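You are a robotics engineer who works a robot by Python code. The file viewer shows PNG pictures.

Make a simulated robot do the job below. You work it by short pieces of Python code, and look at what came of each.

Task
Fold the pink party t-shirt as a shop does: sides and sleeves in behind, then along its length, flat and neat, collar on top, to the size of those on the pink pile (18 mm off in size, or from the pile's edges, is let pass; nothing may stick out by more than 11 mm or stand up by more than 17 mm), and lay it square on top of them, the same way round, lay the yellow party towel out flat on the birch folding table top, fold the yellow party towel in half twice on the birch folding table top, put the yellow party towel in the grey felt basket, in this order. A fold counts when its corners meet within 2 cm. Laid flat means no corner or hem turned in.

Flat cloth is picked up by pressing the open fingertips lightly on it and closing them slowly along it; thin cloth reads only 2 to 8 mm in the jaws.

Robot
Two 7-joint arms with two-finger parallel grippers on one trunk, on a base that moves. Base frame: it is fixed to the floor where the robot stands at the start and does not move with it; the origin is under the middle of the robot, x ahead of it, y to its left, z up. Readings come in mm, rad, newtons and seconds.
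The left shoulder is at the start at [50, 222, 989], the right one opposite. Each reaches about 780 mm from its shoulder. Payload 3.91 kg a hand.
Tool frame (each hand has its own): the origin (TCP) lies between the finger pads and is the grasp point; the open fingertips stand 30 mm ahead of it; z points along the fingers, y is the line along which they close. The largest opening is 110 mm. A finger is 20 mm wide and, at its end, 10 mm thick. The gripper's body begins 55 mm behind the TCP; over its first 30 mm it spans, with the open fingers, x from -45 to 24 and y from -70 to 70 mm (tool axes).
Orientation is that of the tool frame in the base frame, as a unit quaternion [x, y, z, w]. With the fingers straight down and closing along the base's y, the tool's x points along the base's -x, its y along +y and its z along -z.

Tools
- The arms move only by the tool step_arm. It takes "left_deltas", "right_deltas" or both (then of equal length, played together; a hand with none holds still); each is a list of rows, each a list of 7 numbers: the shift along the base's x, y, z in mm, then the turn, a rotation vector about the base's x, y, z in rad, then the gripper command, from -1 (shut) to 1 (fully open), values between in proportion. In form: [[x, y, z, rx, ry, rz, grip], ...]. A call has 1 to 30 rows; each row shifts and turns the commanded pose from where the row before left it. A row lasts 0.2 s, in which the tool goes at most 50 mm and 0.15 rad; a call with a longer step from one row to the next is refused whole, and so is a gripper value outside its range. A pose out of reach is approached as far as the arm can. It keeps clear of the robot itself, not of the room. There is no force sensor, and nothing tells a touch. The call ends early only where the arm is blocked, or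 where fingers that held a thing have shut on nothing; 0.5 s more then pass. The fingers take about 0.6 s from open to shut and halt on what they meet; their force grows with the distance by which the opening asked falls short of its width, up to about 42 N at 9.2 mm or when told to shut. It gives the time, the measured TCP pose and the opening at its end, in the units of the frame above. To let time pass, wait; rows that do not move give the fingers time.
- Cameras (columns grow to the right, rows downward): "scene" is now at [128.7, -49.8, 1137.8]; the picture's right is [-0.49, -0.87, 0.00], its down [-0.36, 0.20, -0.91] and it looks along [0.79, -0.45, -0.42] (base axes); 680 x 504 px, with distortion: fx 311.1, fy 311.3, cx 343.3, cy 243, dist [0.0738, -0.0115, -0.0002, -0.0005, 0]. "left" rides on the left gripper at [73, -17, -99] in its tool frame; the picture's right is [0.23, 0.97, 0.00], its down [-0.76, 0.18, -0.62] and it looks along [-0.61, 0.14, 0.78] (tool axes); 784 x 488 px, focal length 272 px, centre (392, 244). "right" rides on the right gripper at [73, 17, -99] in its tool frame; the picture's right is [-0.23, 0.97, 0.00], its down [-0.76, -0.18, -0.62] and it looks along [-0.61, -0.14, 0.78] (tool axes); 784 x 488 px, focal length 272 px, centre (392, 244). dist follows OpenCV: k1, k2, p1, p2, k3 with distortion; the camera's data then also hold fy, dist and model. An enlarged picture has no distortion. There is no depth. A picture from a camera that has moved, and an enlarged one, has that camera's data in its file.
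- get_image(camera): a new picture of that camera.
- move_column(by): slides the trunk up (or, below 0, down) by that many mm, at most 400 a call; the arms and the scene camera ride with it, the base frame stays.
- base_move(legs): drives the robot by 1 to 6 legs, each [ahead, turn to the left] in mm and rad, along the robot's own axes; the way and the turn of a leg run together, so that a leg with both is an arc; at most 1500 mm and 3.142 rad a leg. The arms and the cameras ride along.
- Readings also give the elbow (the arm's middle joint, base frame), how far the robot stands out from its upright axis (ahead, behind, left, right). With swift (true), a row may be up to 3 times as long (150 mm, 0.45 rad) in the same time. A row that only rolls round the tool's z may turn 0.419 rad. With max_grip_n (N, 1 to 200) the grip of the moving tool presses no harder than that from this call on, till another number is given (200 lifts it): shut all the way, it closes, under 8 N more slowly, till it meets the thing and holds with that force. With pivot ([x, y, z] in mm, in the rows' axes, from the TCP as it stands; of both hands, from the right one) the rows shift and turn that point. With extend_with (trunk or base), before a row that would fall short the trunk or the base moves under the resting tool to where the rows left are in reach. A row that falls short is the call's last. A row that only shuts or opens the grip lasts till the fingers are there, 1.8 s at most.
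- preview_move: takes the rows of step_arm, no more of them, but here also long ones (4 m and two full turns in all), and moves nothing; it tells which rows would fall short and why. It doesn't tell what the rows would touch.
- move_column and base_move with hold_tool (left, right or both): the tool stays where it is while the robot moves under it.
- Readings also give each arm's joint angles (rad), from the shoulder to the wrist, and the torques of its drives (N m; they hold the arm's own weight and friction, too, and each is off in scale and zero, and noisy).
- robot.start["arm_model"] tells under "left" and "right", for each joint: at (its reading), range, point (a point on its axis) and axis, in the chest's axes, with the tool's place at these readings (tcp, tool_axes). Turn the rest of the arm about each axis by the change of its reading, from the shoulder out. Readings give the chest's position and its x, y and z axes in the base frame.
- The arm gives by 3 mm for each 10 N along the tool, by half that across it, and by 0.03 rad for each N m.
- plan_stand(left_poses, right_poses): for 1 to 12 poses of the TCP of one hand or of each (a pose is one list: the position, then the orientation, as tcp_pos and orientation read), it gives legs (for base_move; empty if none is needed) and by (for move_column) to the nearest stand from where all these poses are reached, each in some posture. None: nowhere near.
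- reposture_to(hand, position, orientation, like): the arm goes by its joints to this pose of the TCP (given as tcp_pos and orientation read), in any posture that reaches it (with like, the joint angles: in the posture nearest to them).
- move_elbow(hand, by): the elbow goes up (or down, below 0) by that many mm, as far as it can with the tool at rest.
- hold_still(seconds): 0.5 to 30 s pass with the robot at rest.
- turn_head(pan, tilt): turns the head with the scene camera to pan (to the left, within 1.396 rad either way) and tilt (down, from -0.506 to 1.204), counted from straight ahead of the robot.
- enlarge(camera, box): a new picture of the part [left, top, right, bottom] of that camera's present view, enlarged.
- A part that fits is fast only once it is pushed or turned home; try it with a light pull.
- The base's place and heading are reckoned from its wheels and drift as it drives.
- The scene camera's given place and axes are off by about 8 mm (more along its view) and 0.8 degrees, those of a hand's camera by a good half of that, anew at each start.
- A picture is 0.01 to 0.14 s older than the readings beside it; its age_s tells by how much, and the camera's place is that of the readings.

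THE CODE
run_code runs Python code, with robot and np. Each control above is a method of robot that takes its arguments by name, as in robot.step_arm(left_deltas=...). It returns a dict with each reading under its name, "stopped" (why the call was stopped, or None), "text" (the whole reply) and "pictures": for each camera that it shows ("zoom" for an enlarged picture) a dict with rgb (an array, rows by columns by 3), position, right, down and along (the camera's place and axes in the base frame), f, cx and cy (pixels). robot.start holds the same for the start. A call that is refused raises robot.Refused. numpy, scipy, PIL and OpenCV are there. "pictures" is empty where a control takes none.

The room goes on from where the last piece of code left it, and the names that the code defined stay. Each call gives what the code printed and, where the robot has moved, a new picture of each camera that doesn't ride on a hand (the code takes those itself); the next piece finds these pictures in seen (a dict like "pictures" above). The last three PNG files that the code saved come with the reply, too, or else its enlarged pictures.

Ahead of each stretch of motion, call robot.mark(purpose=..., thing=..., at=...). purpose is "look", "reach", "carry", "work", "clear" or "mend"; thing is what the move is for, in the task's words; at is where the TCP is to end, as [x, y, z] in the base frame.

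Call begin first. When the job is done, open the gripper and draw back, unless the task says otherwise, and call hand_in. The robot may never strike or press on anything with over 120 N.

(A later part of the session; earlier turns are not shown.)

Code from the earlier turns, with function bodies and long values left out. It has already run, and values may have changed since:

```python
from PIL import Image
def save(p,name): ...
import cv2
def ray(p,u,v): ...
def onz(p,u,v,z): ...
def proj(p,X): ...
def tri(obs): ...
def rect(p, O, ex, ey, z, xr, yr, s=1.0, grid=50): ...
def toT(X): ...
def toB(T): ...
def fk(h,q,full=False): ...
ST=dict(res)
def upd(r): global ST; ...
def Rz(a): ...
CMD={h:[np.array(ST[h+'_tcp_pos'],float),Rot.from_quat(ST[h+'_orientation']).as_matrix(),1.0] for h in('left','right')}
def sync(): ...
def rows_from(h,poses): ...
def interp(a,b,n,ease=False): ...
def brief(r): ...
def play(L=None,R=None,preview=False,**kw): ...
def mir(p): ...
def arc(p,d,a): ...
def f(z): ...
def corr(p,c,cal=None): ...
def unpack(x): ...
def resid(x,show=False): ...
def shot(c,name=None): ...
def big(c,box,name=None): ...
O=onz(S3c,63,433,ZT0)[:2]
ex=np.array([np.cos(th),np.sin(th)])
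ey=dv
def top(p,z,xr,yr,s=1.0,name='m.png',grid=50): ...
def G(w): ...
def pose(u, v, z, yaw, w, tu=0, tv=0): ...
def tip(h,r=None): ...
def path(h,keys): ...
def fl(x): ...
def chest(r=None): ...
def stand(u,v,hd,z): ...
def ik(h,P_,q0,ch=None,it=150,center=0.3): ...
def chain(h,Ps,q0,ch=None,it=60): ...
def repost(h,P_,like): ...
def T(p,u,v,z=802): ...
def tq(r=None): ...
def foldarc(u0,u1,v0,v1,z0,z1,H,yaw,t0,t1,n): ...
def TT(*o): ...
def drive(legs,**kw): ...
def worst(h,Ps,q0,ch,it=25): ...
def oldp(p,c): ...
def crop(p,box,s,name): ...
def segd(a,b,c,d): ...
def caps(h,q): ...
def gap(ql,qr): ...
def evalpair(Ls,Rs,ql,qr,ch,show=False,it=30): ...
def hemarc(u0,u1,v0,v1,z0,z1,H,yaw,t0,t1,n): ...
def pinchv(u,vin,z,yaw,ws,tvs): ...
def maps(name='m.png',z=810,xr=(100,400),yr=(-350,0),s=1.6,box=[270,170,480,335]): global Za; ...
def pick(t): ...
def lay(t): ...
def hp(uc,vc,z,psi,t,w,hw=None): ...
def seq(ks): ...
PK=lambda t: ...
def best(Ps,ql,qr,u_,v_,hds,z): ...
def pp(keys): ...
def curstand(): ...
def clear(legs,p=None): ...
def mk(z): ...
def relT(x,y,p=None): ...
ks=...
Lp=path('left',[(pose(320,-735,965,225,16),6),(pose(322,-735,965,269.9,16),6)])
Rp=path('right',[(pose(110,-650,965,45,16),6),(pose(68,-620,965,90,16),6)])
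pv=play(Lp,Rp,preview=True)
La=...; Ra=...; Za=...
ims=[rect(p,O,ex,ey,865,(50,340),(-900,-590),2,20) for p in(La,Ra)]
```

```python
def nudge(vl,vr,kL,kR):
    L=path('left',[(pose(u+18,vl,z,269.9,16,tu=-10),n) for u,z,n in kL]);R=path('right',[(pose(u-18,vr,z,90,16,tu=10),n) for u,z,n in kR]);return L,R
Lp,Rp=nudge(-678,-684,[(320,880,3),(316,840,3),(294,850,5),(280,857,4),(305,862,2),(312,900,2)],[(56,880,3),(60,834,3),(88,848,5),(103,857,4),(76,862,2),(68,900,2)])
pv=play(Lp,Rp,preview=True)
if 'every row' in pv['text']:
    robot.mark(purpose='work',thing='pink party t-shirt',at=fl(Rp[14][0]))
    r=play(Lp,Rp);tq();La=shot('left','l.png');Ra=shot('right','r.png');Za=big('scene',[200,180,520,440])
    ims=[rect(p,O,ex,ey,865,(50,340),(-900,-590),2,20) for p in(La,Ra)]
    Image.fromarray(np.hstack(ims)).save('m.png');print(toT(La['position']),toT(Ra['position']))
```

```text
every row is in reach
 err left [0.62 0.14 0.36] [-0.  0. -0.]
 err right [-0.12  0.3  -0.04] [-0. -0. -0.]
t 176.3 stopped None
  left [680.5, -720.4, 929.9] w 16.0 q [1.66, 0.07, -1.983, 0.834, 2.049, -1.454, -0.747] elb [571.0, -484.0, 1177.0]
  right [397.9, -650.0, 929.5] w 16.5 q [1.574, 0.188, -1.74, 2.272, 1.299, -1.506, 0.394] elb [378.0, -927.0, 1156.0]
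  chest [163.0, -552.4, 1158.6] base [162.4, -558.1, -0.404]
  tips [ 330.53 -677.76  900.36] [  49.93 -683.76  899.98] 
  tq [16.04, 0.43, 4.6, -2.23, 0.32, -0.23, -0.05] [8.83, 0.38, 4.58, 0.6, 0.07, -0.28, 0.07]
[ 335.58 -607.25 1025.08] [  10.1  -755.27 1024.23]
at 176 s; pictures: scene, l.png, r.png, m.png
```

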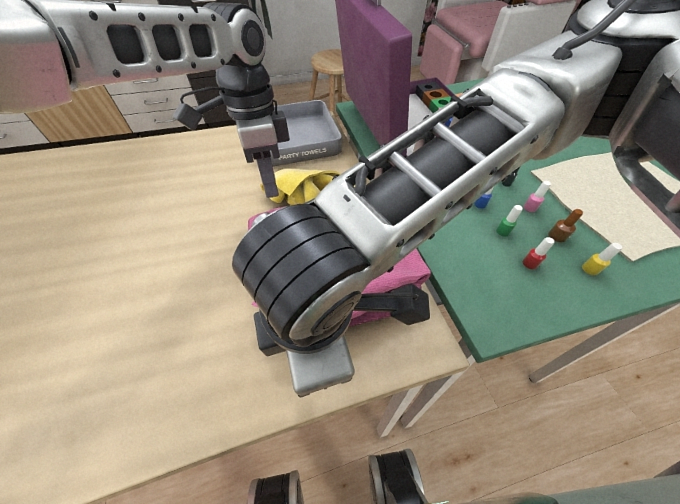

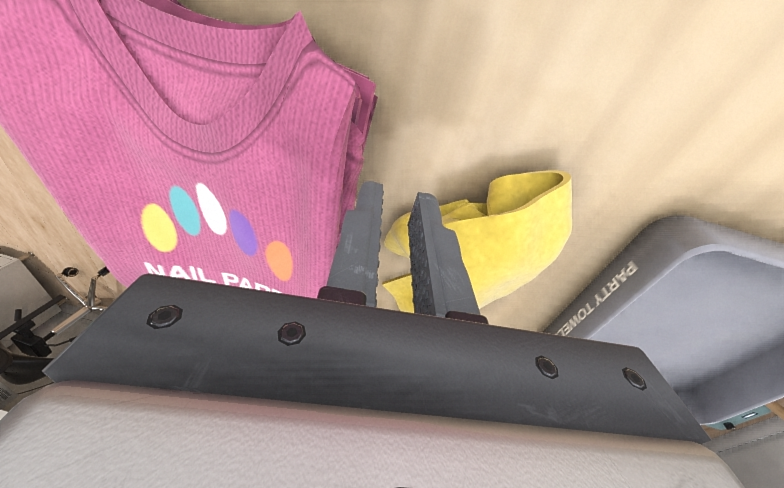

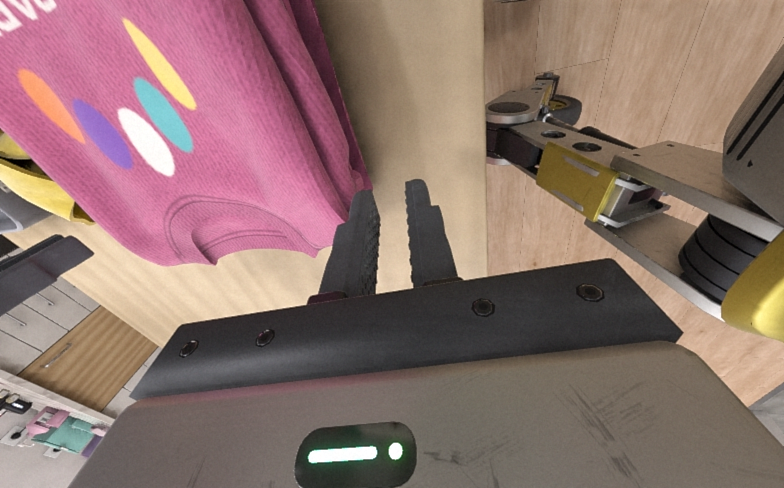

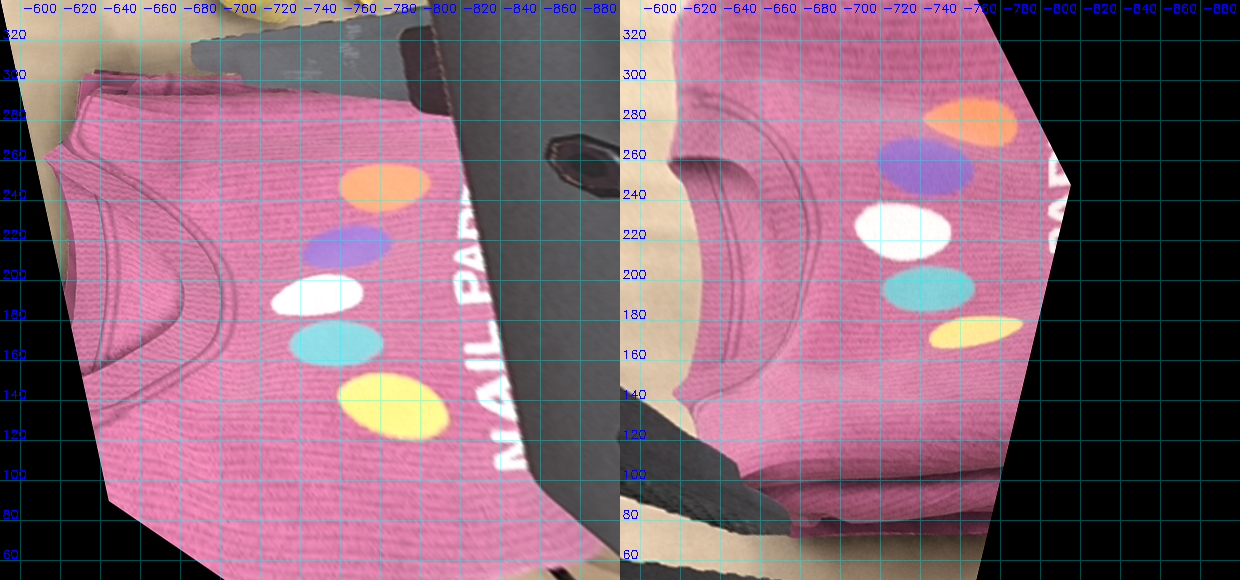

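```python
def blob(p,col,box=None):
    hsv=cv2.cvtColor(p['rgb'],cv2.COLOR_RGB2HSV).astype(int);h,s,v=hsv[...,0],hsv[...,1],hsv[...,2]
    m={'yellow':(h>20)&(h<35)&(s>70)&(s<190)&(v>190),'teal':(h>82)&(h<100)&(s>60)&(v>150),'white':(s<30)&(v>225),'purple':(h>122)&(h<142)&(s>70)&(v>130),'orange':(h>7)&(h<16)&(s>110)&(v>200)}[col]
    return m
APPROX=dict(yellow=(156,-768),teal=(179,-746),white=(203,-735),purple=(229,-746),orange=(253,-768))
def blobs(ps):
    for col,(u_,v_) in APPROX.items():
        obs=[]
        for p in ps:
            n,lab,st,cen=cv2.connectedComponentsWithStats(blob(p,col).astype(np.uint8));g=proj(p,toB([u_,v_,880]))[0]
            c=[(np.linalg.norm(cen[i]-g),i) for i in range(1,n) if st[i,4]>60]
            if c and min(c)[0]<35:obs.append((p,*cen[min(c)[1]]))
        if len(obs)>1:print(col,TT(*obs))
blobs([La,Ra])
print('neckF',TT((La,303,12),(Ra,215,266)))
def sweep(ps,xr,yr,zs,s=1.0,win=11):
    sc=[]
    for z in zs:
        g=[]
        for p in ps:
            im=rect(p,O,ex,ey,z,xr,yr,s,0).astype(np.float32);a=im[...,1];a=cv2.GaussianBlur(a,(0,0),1.0*s)-cv2.GaussianBlur(a,(0,0),5*s);g.append(a)
        t=0;k=0
        for i in range(len(g)):
            for j in range(i):
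                B=lambda x:cv2.GaussianBlur(x,(0,0),win*s/2)
                t=t+B(g[i]*g[j])/np.sqrt(B(g[i]**2)*B(g[j]**2)+1e-2);k+=1
        sc.append(t/k)
    sc=np.array(sc);return np.array(zs)[sc.argmax(0)],sc.max(0)
zs=np.arange(850,910,1.0);H,Q=sweep([La,Ra],(70,320),(-890,-600),zs)
im=cv2.applyColorMap(((H-850)/60*255).astype(np.uint8),cv2.COLORMAP_JET)[...,::-1].copy();im[Q<0.35]=0
Image.fromarray(cv2.resize(im,None,fx=2.5,fy=2.5,interpolation=0)).save('m.png')
for u_ in range(300,80,-15):print(u_,' '.join('%4s'%(int(H[320-u_,-600-v_]-800) if Q[320-u_,-600-v_]>0.35 else '.') for v_ in range(-620,-880,-20)))
```

```text
yellow (array([ 157.9, -766.6,  881.3]), [0.1, 0.1])
teal (array([ 180.9, -745.9,  877. ]), [0.7, 0.7])
white (array([ 204.9, -735. ,  879.3]), [0.0, 0.0])
purple (array([ 229.3, -745.1,  882.5]), [0.1, 0.1])
orange (array([ 254.3, -767.1,  878.6]), [1.4, 1.4])
neckF (array([ 262.2, -610.8,  863. ]), [0.5, 0.5])
300   77  101  101  107   66  109   54   65    .   68   51    .    .
285   66    .    .   69   67   65   51   66   64   58   50    .    .
270   66  107    .    .    .   68   80   80    .    .    .    .    .
255   52   65   65   87    .  105   80   80   78  100   84    .    .
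240   52  101    .   86    .  100   80   80  109  100   85   71    .
225   54    .   77   85   83   82   80   79   98   83   82   74    .
210   56   78   63   78   83   82   80   79   55   84   86    .    .
195    .   74   63   66   82   90   77   88   68   92   91    .    .
180   50    .    .   56   81   78   77   78   79   96   96    .    .
165   85    .   61   55   86   78   78   78   79  102   99    .    .
150    .   59   60    .   70    .   79   84   86   82    .    .    .
135    .   91   71   88    .   62    .   84    .   80    .    .    .
120    .   50   79    .   54  107    .  105    .    .    .    .    .
105    .   79   79   85   95    .  103    .    .    .    .    .    .
90    .    .   79   85    .   89   88   88    .    .    .    .    .
at 176 s; pictures: m.png
```

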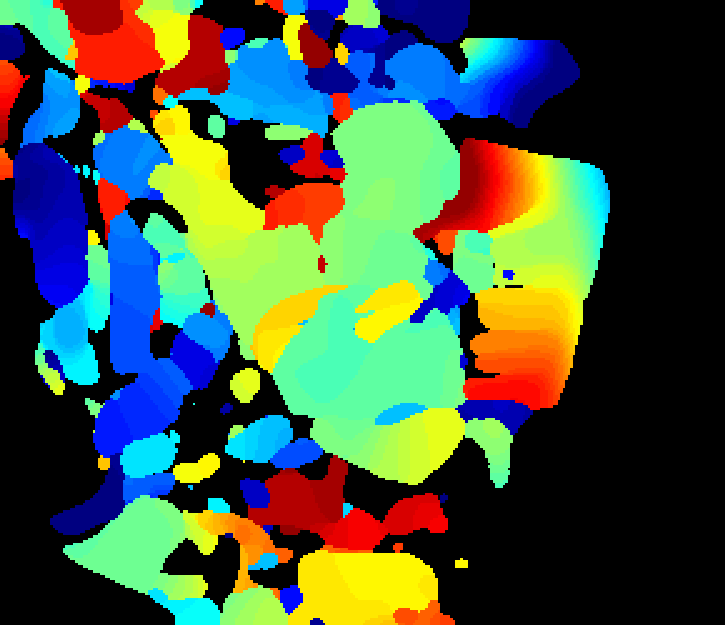

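```python
robot.mark(purpose='work',thing='pink party t-shirt',at=fl(pose(165,-665,915,269.9,110)[0]))
Lp=path('left',[(pose(300,-672,945,269.9,60,tu=-4),2),(pose(200,-690,985,269.9,110),4)])
Rp=path('right',[(pose(70,-740,945,90,60,tu=4),2),(pose(190,-815,985,90,110),4)])
pv=play(Lp,Rp,preview=True)
if 'every row' in pv['text']:
    r=play(Lp,Rp);tq();La=shot('left','l.png');Ra=shot('right','r.png')
    Zl=big('left',[200,0,600,290]);Zr=big('right',[200,0,600,290]);Za=big('scene',[220,180,450,360],'z1.png')
```

```text
every row is in reach
 err left [ 0.15 -0.38  0.5 ] [-0.   -0.01  0.  ]
 err right [ 0.73  0.14 -0.3 ] [ 0.01 -0.   -0.  ]
t 177.9 stopped None
  left [546.4, -697.1, 1015.5] w 110.0 q [2.014, 0.271, -1.941, 1.71, 1.97, -1.293, -0.124] elb [566.0, -418.0, 1276.9]
  right [504.6, -814.6, 1014.7] w 109.5 q [1.682, 0.592, -1.553, 1.829, 1.686, -1.621, -0.469] elb [297.0, -1015.0, 1187.0]
  chest [163.0, -552.4, 1158.1] base [162.4, -558.1, -0.404]
  tips [ 200.42 -690.3   985.5 ] [ 190.64 -814.5   984.7 ] 
  tq [12.76, 2.51, 5.96, -2.04, 0.21, -0.12, -0.03] [11.67, 0.37, 5.88, -0.06, 0.1, -0.07, 0.09]
at 178 s; pictures: scene, l.png, r.png, z1.png
```

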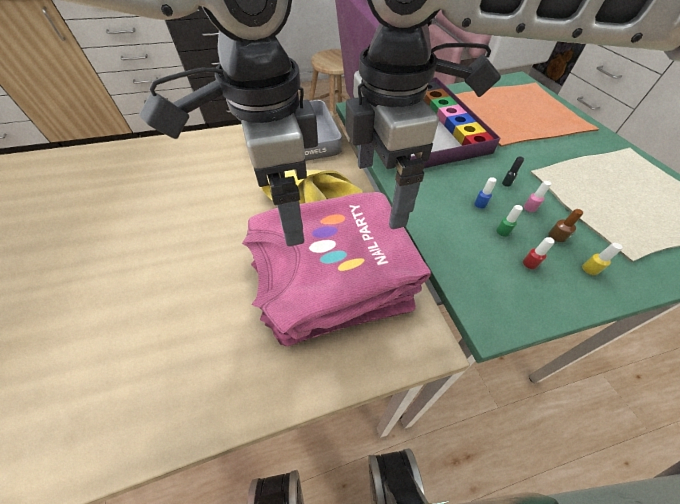

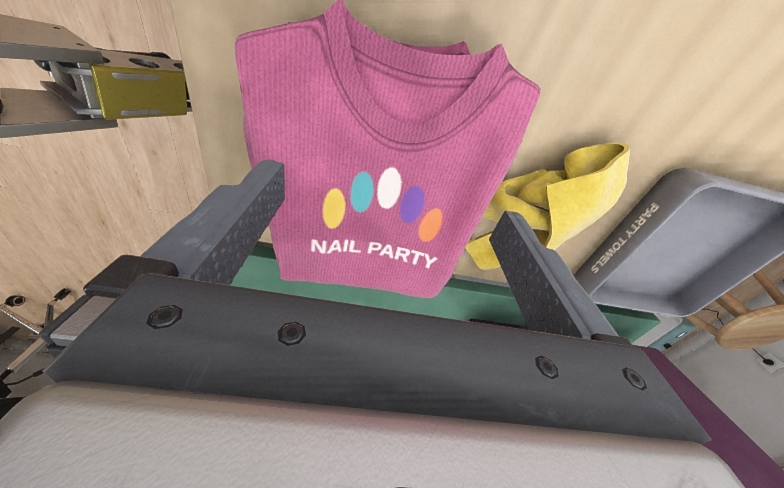

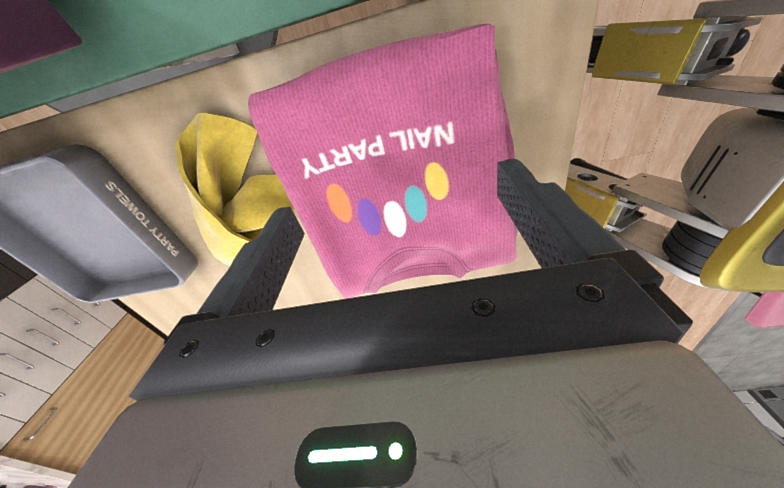

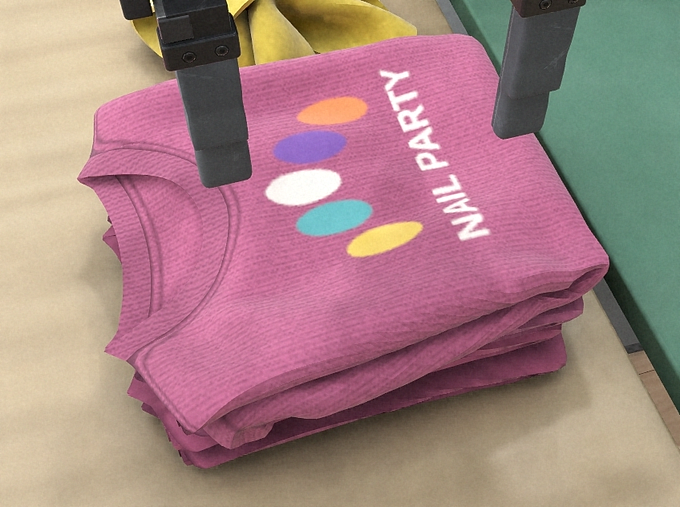

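```python
def heights(Zl,Zr,xr=(70,320),yr=(-890,-600),zs=np.arange(856,904,0.75),s=2.0,win=14,show=True):
    def f(p,z):
        a=rect(p,O,ex,ey,z,xr,yr,s,0).astype(np.float32).sum(2);return cv2.GaussianBlur(a,(0,0),sigmaX=0.6*s,sigmaY=0.6*s)-cv2.GaussianBlur(a,(0,0),sigmaX=4*s,sigmaY=0.6*s)
    B=lambda x:cv2.GaussianBlur(x,(0,0),win*s/2);sc=[]
    for z in zs:
        a,b_=f(Zl,z),f(Zr,z);a=np.tanh(a/8);b_=np.tanh(b_/8);na=B(a*a);nb=B(b_*b_)
        sc.append([B(a*np.roll(b_,d,0))/np.sqrt(na*np.roll(nb,d,0)+1e-4) for d in range(-5,6)])
    sc=np.array(sc);best=sc.max(0);tot=best[:,int(60*s):int(200*s),int(70*s):int(250*s)].mean((1,2));d0=tot.argmax();print('offsets',np.round(tot,2))
    sc=sc[:,max(d0-2,0):d0+3].max(1);H=zs[sc.argmax(0)];Q=sc.max(0)
    if show:
        print('    ',' '.join('%4d'%v_ for v_ in range(-630,-890,-20)))
        for u_ in range(295,85,-15):print('%4d'%u_,' '.join('%4s'%(int(round(H[int((xr[1]-u_)*s),int((yr[1]-v_)*s)]-800)) if Q[int((xr[1]-u_)*s),int((yr[1]-v_)*s)]>0.25 else '.') for v_ in range(-630,-890,-20)))
    im=cv2.applyColorMap(((H-zs[0])/(zs[-1]-zs[0])*255).astype(np.uint8),cv2.COLORMAP_JET)[...,::-1].copy();im[Q<0.25]=0
    Image.fromarray(np.hstack([im,rect(Zl,O,ex,ey,876,xr,yr,s,20),rect(Zr,O,ex,ey,876,xr,yr,s,20)])).save('m.png');return H,Q
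H,Q=heights(Zl,Zr)
```

```text
offsets [0.41 0.47 0.51 0.49 0.44 0.38 0.32 0.29 0.27 0.26 0.25]
     -630 -650 -670 -690 -710 -730 -750 -770 -790 -810 -830 -850 -870
 295   56    .    .   94    .    .  103    .    .   92    .    .   59
 280   71    .    .    .    .    .    .    .    .   86   87   75   77
 265    .   82   86   84   83   82   81   82   82   84   86   86   79
 250   73    .   85   86   84   84   82   80   78   80   84   85   78
 235   75    .   85   86   85   85   83   81   78   78   82   84   78
 220   78   64   77   83   84   82   80   78   77   76   78   83    .
 205   80   62  100   81   82   81   78   78   78   76   77   91   87
 190   80   62   71   81   81   78   78   78   78   78   78   90   84
 175   78   62    .   79   78   77   77   78   78   80   81   85   90
 160    .   66   71   77   78   77   78   85   84   88   87   86   81
 145   66   67   71   77   78   78   82   87   88   89   88   84   83
 130   70    .   73    .    .    .    .    .   91   90   87   83   84
 115   76   90    .    .    .   92   92    .   96   94    .    .   90
 100   78   83    .   95   96    .    .    .    .    .  103   75   97
at 178 s; pictures: m.png
```

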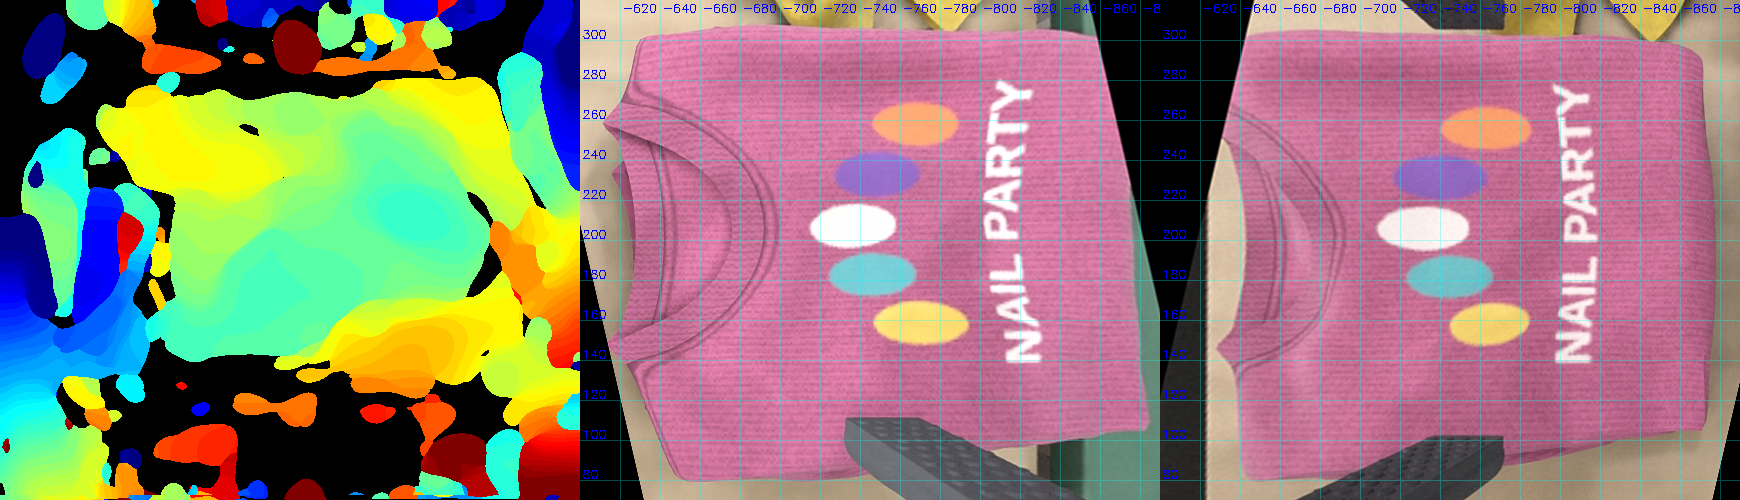

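```python
def pats(pl,pr,zp=864,zu=900,first=3):
    KL=[];KR=[]
    for i,(a,b_) in enumerate(zip(pl,pr)):
        n=first if i==0 else 2
        KL+=[(pose(*a,zu,269.9,110),n),(pose(*a,zp,269.9,110),2),(pose(*a,zp-0.3,269.9,110),1),(pose(*a,zu-12,269.9,110),1)]
        KR+=[(pose(*b_,zu,90,110),n),(pose(*b_,zp,90,110),2),(pose(*b_,zp-0.3,90,110),1),(pose(*b_,zu-12,90,110),1)]
    return path('left',KL),path('right',KR)
Lp,Rp=pats([(162,-668)],[(166,-790)])
pv=play(Lp[:-1],Rp[:-1],preview=True)
if 'every row' in pv['text']:
    r=play(Lp[:-1],Rp[:-1]);tq();Za=big('scene',[220,180,450,360],'z1.png');shot('left','l.png');shot('right','r.png')
```

```text
every row is in reach
 err left [-1.13 -0.26  4.8 ] [-0.    0.01  0.  ]
 err right [-0.25  1.43  5.5 ] [ 0. -0. -0.]
t 179.4 stopped None
  left [514.2, -665.8, 898.5] w 110.0 q [1.857, 0.265, -2.129, 1.885, 1.721, -1.033, 0.07] elb [581.0, -424.0, 1232.0]
  right [487.0, -782.9, 899.2] w 109.8 q [1.489, 0.539, -1.716, 1.894, 1.447, -1.415, -0.344] elb [309.0, -1006.0, 1135.0]
  chest [161.6, -551.7, 1159.7] base [162.3, -558.1, -0.404]
  tips [ 160.78 -668.7   868.5 ] [ 165.37 -788.6   869.2 ] 
  tq [8.82, 1.23, 2.83, -1.22, -0.26, -0.07, -0.07] [8.13, -0.36, 2.18, -0.75, -0.32, 0.24, 0.09]
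at 179 s; pictures: scene, z1.png, l.png, r.png
```

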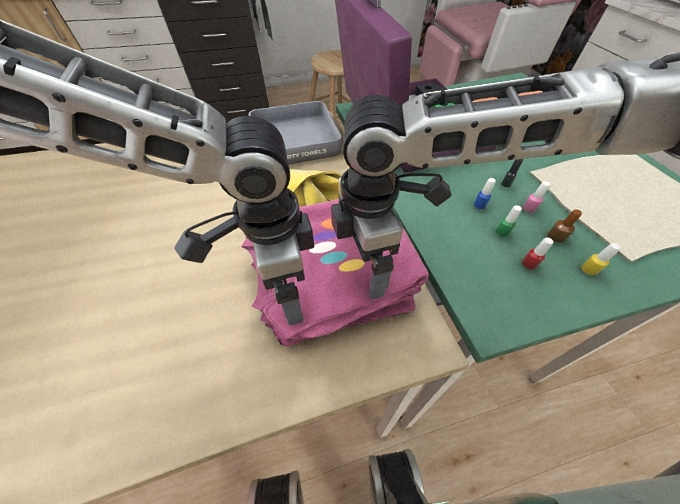

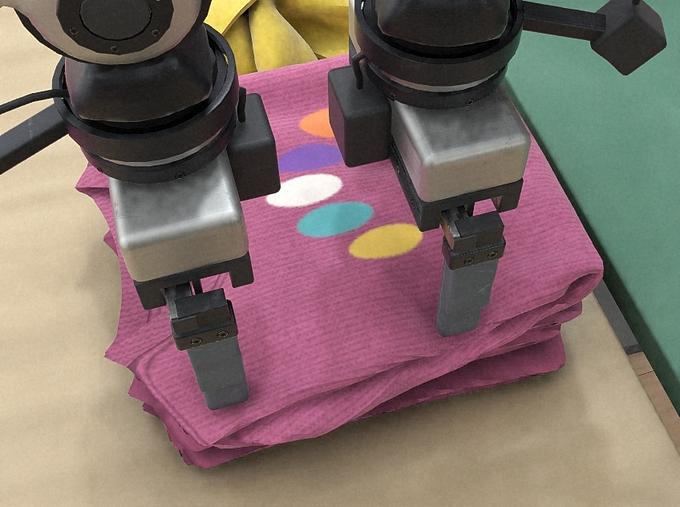

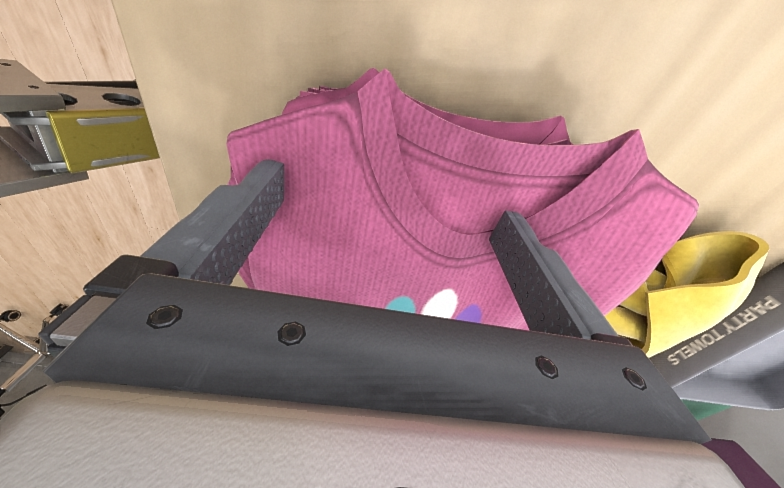

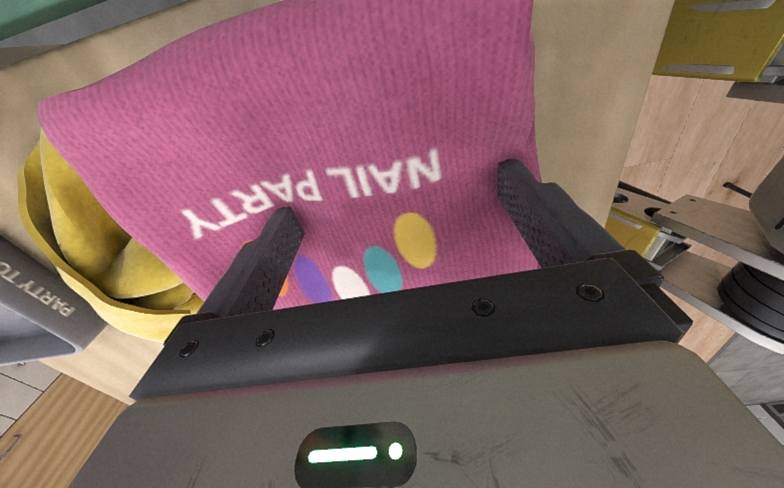

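```python
L1_,R1_=[pose(162,-668,890,269.9,110)],[pose(166,-790,890,90,110)]
sv={h:list(CMD[h]) for h in CMD}
CMD['left']=list(L1_[0]);CMD['right']=list(R1_[0])
Lp,Rp=pats([(160,-708),(162,-744),(226,-744),(227,-706)],[(168,-830),(171,-864),(222,-864),(223,-828)],zp=866.5,zu=903,first=2)
CMD.update(sv);Lp=L1_+Lp;Rp=R1_+Rp
pv=play(Lp,Rp,preview=True)
if 'every row' in pv['text']:
    r=play(Lp,Rp)
    Lp,Rp=pats([(227,-668)],[(225,-790)],zp=866.5,zu=903,first=2)
    Lp+=interp(Lp[-1],pose(200,-690,985,269.9,110),4,True);Rp+=interp(Rp[-1],pose(190,-815,985,90,110),4,True)
    r=play(Lp,Rp);tq()
    Zl=big('left',[200,0,600,290]);Zr=big('right',[200,0,600,290]);Za=big('scene',[220,180,450,360],'z1.png');H,Q=heights(Zl,Zr)
```

```text
every row is in reach
 err left [ 0.38 -0.07  0.4 ] [-0. -0.  0.]
 err right [0.18 0.53 0.1 ] [ 0. -0. -0.]
t 184.9 stopped None
  left [568.5, -719.3, 921.4] w 110.0 q [1.808, 0.175, -2.037, 1.552, 1.831, -1.164, -0.161] elb [577.0, -452.0, 1221.0]
  right [532.5, -835.4, 921.1] w 109.5 q [1.531, 0.562, -1.676, 1.689, 1.522, -1.447, -0.579] elb [305.0, -1010.0, 1147.0]
  chest [162.9, -552.3, 1159.8] base [162.3, -558.1, -0.404]
 err left [0.75 0.02 1.4 ] [-0. -0.  0.]
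 err right [-0.37 -0.16  0.6 ] [ 0. -0. -0.]
t 187.4 stopped None
  left [547.0, -696.7, 1016.4] w 110.0 q [2.023, 0.269, -1.948, 1.707, 1.981, -1.288, -0.133] elb [565.0, -418.0, 1279.0]
  right [503.5, -814.9, 1015.6] w 109.5 q [1.691, 0.595, -1.56, 1.836, 1.688, -1.616, -0.466] elb [296.0, -1016.0, 1189.0]
  chest [163.0, -552.3, 1157.9] base [162.4, -558.1, -0.404]
  tips [ 200.81 -689.77  986.4 ] [ 189.76 -815.15  985.6 ] 
  tq [12.03, 1.31, 5.76, -2.71, 0.18, -0.11, -0.06] [12.49, -0.62, 5.64, -0.91, 0.16, -0.2, 0.08]
offsets [0.42 0.51 0.57 0.57 0.51 0.43 0.36 0.31 0.28 0.27 0.25]
     -630 -650 -670 -690 -710 -730 -750 -770 -790 -810 -830 -850 -870
 295   60    .   82   83   84   86  103   80   85   84    .    .   57
 280   58    .   83   83   83   82    .   86    .    .   83    .   76
 265   75   78   83   84   83   81   79   78   78   78   81   83   79
 250   70    .   83   84   84   82   79   78   78   78   80   83   80
 235   75   66   82   82   82   82   79   77   78   78   80   82   78
 220   78   64   76    .   78   79   79   76   76   76   76   80   79
 205   80   63  100   76   78   78   79   78   75   74   74   87   86
 190   80   62   68   76   78   77   78   78   79   77   74   74   89
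 175   79   62    .   76   78   77   78   78   78   78   76   99   91
 160   78   66   70   76   77   77   78   78   81   79   80    .   76
 145   65   66   70   76   77   78   80   84   84   83   83   83   76
 130   58   68   70   90   83   83   84   84   84   83   83   83  100
 115   73    .    .   82   84   83    .    .   88   88   87   85   84
 100   77   76    .   84   84    .    .    .    .    .  103    .   97
at 187 s; pictures: scene, z1.png, m.png
```

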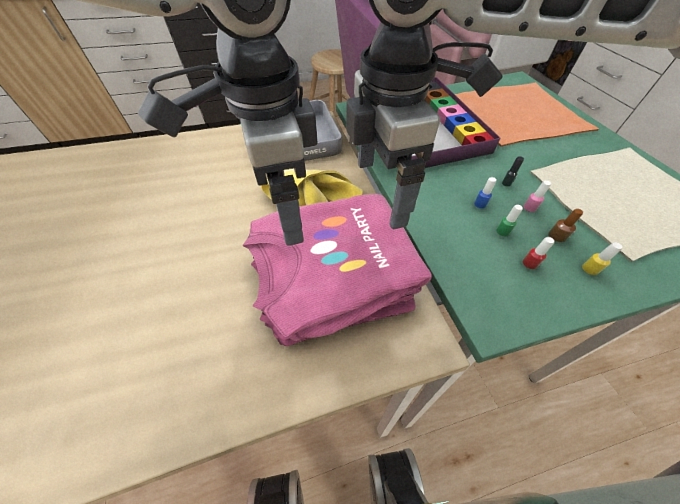

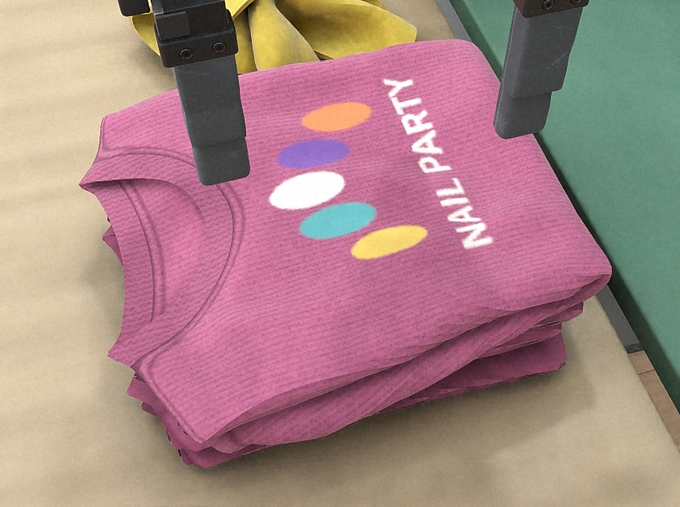

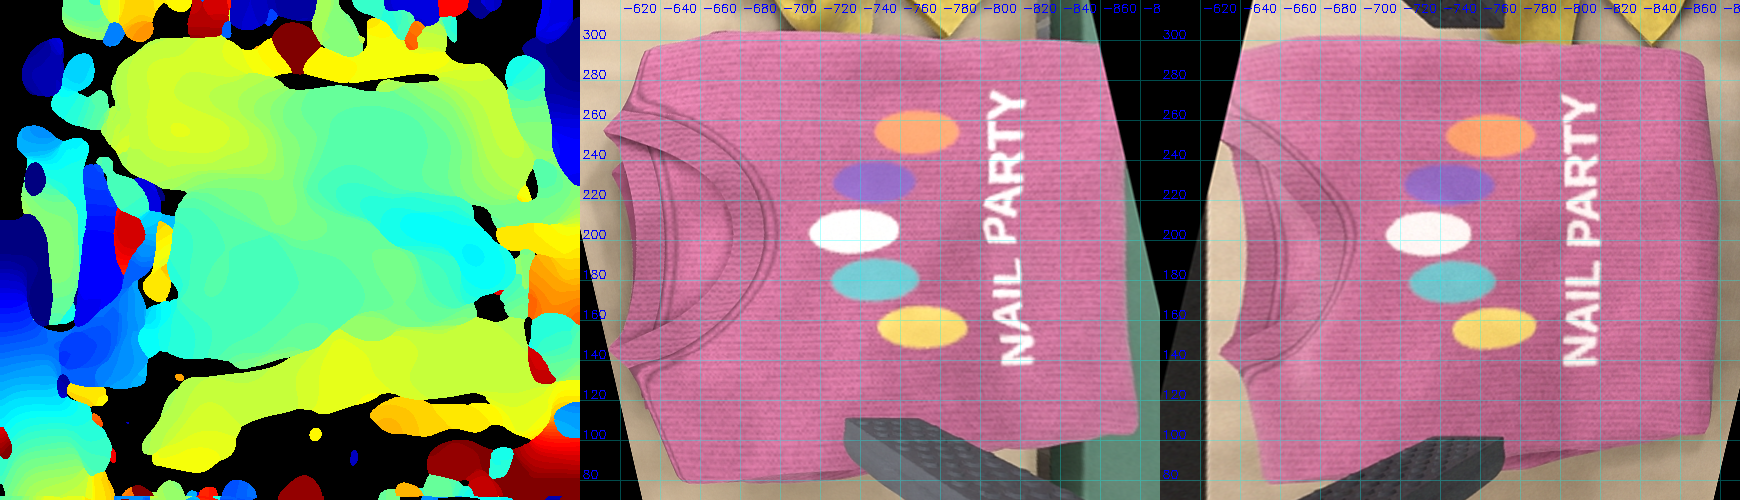

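```python
robot.mark(purpose='reach',thing='pink party t-shirt',at=fl(pose(70,-690,960,90,16)[0]))
Lp=path('left',[(pose(290,-705,985,269.9,70),3),(pose(332,-720,975,269.9,40),3)])
Rp=path('right',[(pose(100,-790,985,90,70),3),(pose(72,-715,975,90,40),3)])
pv=play(Lp,Rp,preview=True)
if 'every row' in pv['text']:
    r=play(Lp,Rp);tq()
    Zl=big('left',[230,0,530,290],'l.png');Zr=big('right',[230,0,530,290],'r.png')
    ims=[rect(Zl,O,ex,ey,868,(250,340),(-900,-600),4,10),rect(Zr,O,ex,ey,868,(50,140),(-900,-600),4,10)]
    Image.fromarray(np.vstack(ims)).save('m.png');print(toT(Zl['position']),toT(Zr['position']))
```

```text
every row is in reach
 err left [ 0.01 -0.37  1.3 ] [-0. -0.  0.]
 err right [-0.77  1.04  0.5 ] [ 0. -0. -0.]
t 189.0 stopped None
  left [665.8, -760.6, 1006.3] w 40.0 q [1.827, 0.024, -1.946, 0.948, 1.995, -1.433, -0.585] elb [559.0, -494.0, 1227.0]
  right [415.4, -686.3, 1005.5] w 39.8 q [1.71, 0.358, -1.557, 2.164, 1.712, -1.548, 0.098] elb [346.0, -967.0, 1199.0]
  chest [162.7, -552.3, 1158.8] base [162.4, -558.1, -0.404]
  tips [ 332.16 -720.39  976.3 ] [  71.03 -714.15  975.5 ] 
  tq [15.6, 2.56, 4.58, -2.43, 0.03, 0.04, 0.01] [10.25, 0.59, 5.11, -0.67, 0.17, -0.01, 0.05]
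[ 315.03 -649.74 1099.49] [  53.38 -785.85 1104.61]
at 189 s; pictures: scene, l.png, r.png, m.png
```

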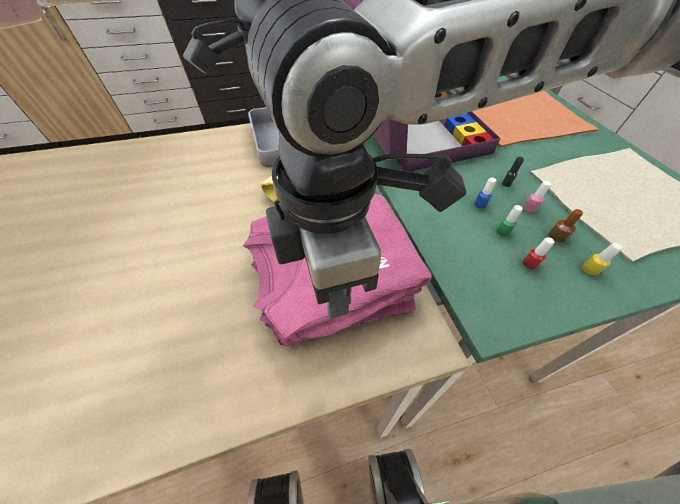

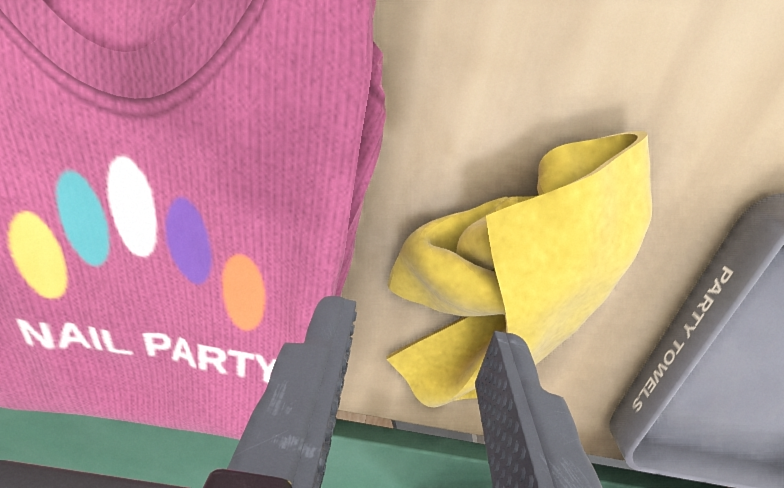

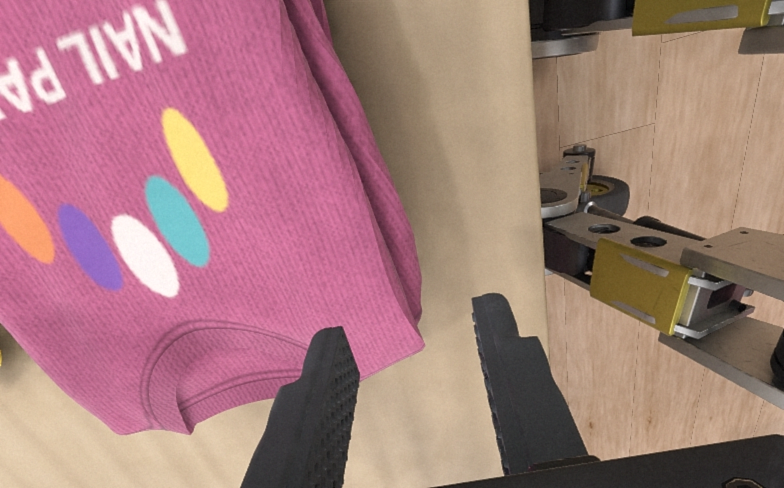

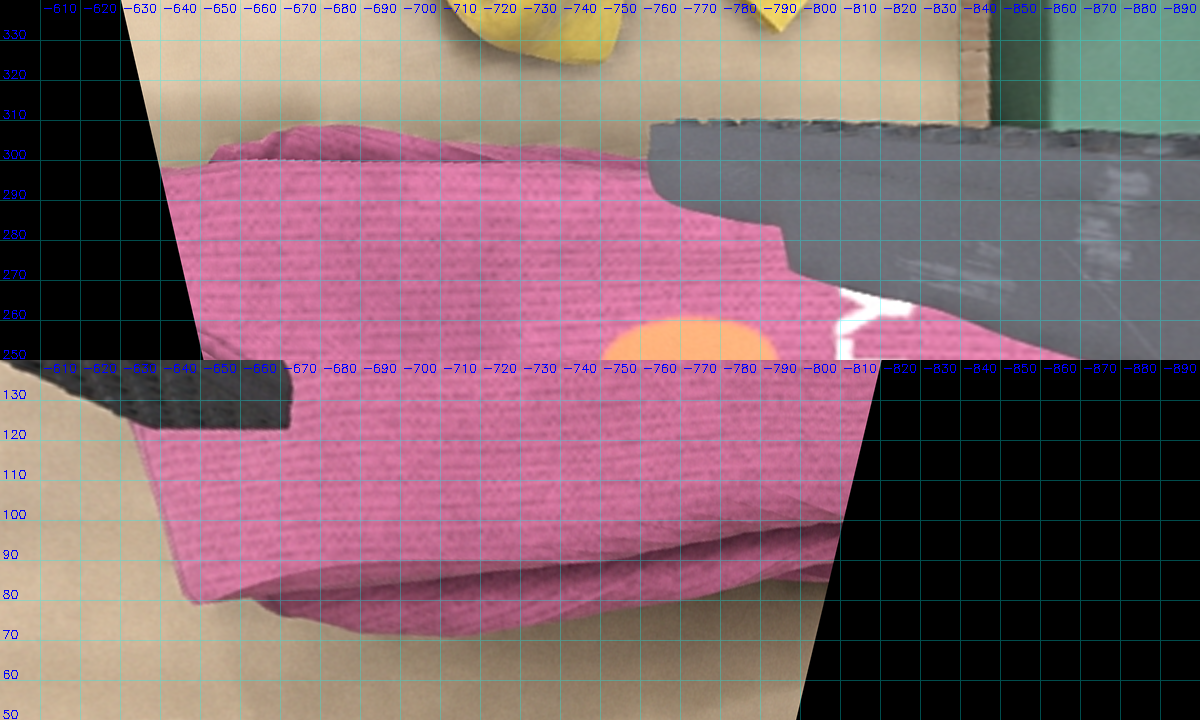

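```python
def rp(ule,z,w=50,v=-712,tu=4): return pose(ule-10,v,z,0,w,tu=tu)
Rp=path('right',[(rp(77,900),11),(rp(78,867,),3),(rp(102,865),5),(rp(106,862),2)])
pv=play(None,Rp,preview=True)
if 'every row' in pv['text']:
    robot.mark(purpose='mend',thing='pink party t-shirt',at=fl(rp(135,862)[0]))
    r=play(None,Rp[:14]);tq();big('right',[150,30,650,340],'z1.png')
    r=play(None,Rp[14:]);tq();big('right',[150,30,650,340],'z2.png');shot('left','l.png')
```

```text
every row is in reach
 err right [-0.87  0.35  0.17] [-0.  0. -0.]
t 192.2 stopped None
  left [666.4, -760.1, 1006.0] w 40.0 q [1.826, 0.028, -1.946, 0.953, 1.993, -1.429, -0.583] elb [559.0, -493.0, 1228.0]
  right [410.2, -682.5, 897.1] w 48.8 q [1.529, 0.316, -1.813, 2.196, 1.319, -1.405, 1.772] elb [356.0, -959.0, 1142.0]
  chest [162.9, -552.3, 1159.3] base [162.4, -558.1, -0.404]
  tips [ 332.65 -719.79  976.  ] [  67.04 -711.98  867.17] 
  tq [15.45, 2.0, 4.6, -2.64, 0.13, -0.01, 0.01] [9.86, -0.48, 4.91, 0.79, 0.08, -0.1, 0.09]
 err right [-2.49  0.98  3.77] [-0.  0.  0.]
t 193.9 stopped None
  left [665.8, -759.8, 1006.4] w 40.0 q [1.826, 0.028, -1.946, 0.953, 1.993, -1.428, -0.583] elb [559.0, -493.0, 1228.0]
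  right [435.6, -689.2, 895.7] w 48.5 q [1.527, 0.325, -1.801, 2.105, 1.339, -1.389, 1.672] elb [354.0, -960.0, 1142.0]
  chest [162.2, -552.1, 1159.4] base [162.3, -558.1, -0.404]
  tips [ 332.08 -719.64  976.4 ] [  93.3  -711.74  865.77] 
  tq [15.15, 1.86, 4.71, -2.52, 0.1, 0.0, -0.01] [8.89, 0.1, 3.32, -1.13, -0.68, -0.19, 0.12]
at 194 s; pictures: scene, z1.png, z2.png, l.png
```

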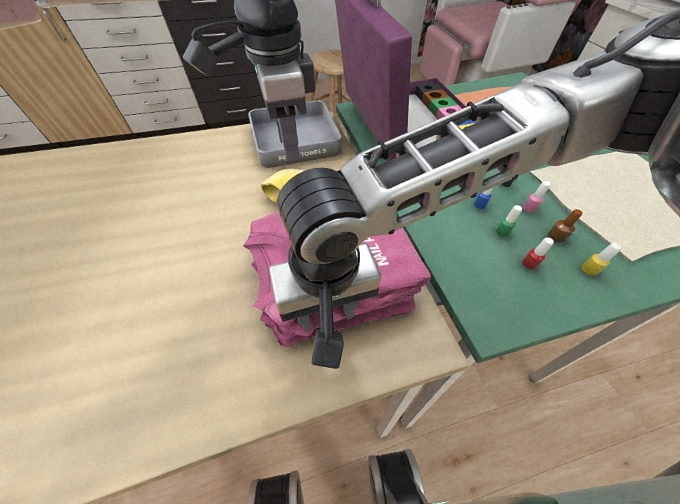

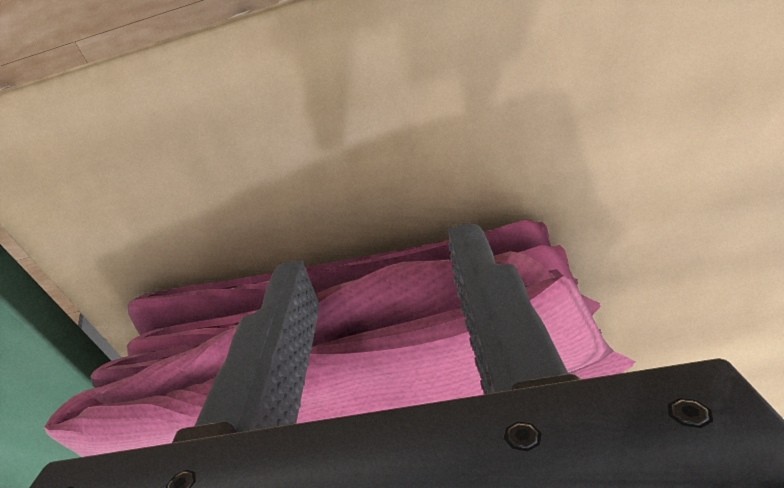

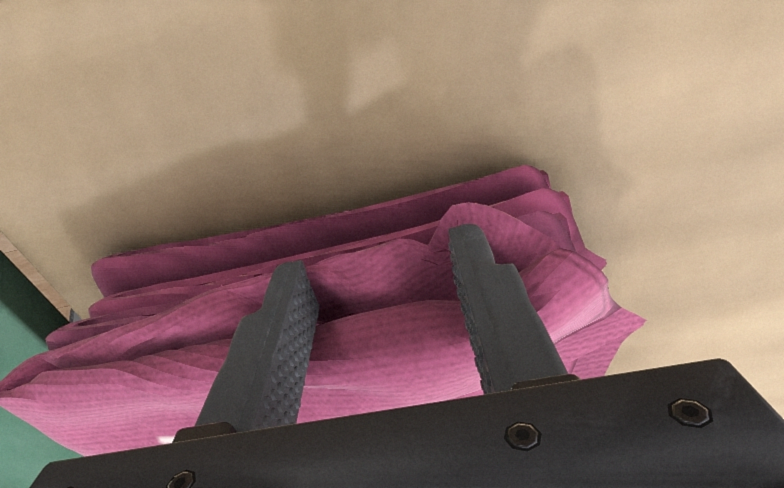

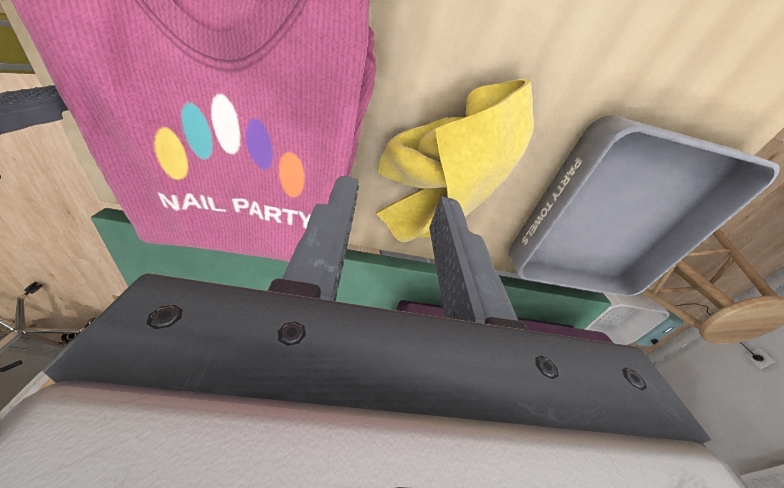

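```python
Rp=path('right',[(rp(108,863.7),1),(rp(126,863.7),5)])
r=play(None,Rp);tq();Zr=big('right',[150,30,650,340],'z2.png');Za=big('scene',[230,190,450,360],'z1.png')
top(Zr,862,(50,140),(-900,-600),4,'m.png',10);print(toT(Zr['position']))
```

```text
err right [-1.1   0.81  2.57] [0. 0. 0.]
t 195.8 stopped None
  left [666.1, -759.9, 1006.4] w 40.0 q [1.827, 0.028, -1.946, 0.951, 1.993, -1.429, -0.583] elb [559.0, -493.0, 1227.0]
  right [456.3, -694.6, 896.2] w 48.5 q [1.543, 0.321, -1.803, 2.033, 1.368, -1.367, 1.599] elb [355.0, -960.0, 1146.0]
  chest [162.5, -552.2, 1158.6] base [162.4, -558.1, -0.404]
  tips [ 332.39 -719.66  976.4 ] [ 114.68 -711.41  866.27] 
  tq [15.13, 1.83, 4.54, -2.54, 0.11, -0.03, -0.03] [10.37, 0.8, 4.28, -0.52, -0.28, -0.09, 0.11]
[  34.05 -694.92  990.52]
at 196 s; pictures: scene, z2.png, z1.png, m.png
```

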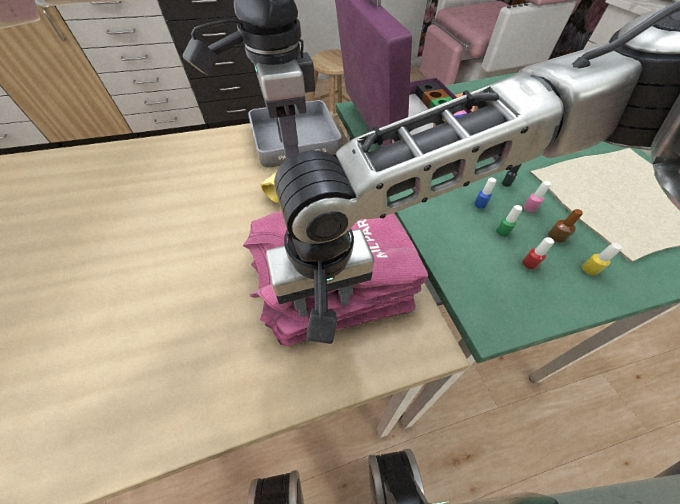

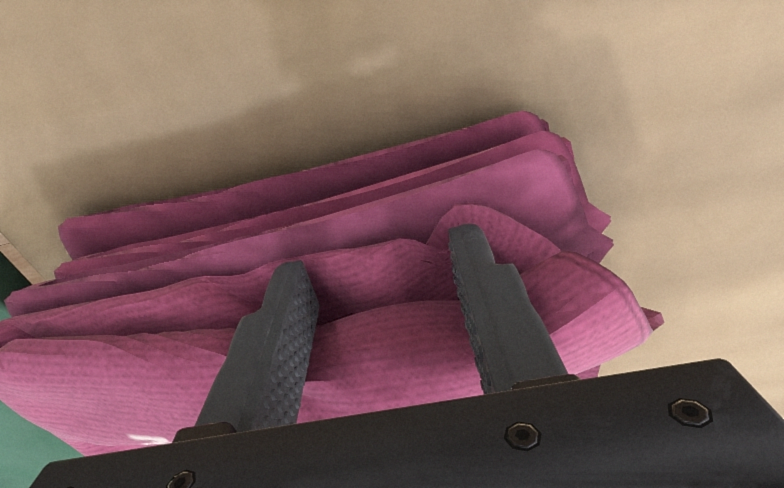

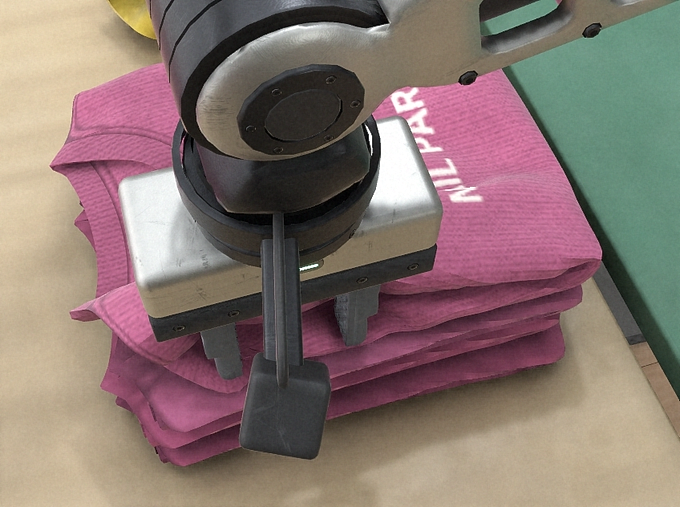

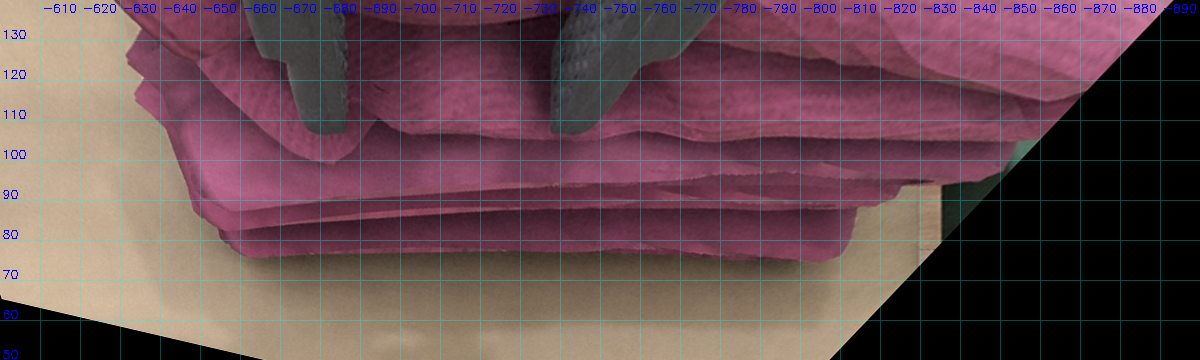

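```python
La=shot('left','l.png');Zl=big('left',[230,0,530,290])
top(Zl,868,(250,340),(-900,-600),4,'m.png',10);big('scene',[225,200,325,350],'z1.png');
```

```text
at 196 s; pictures: l.png, m.png, z1.png
```

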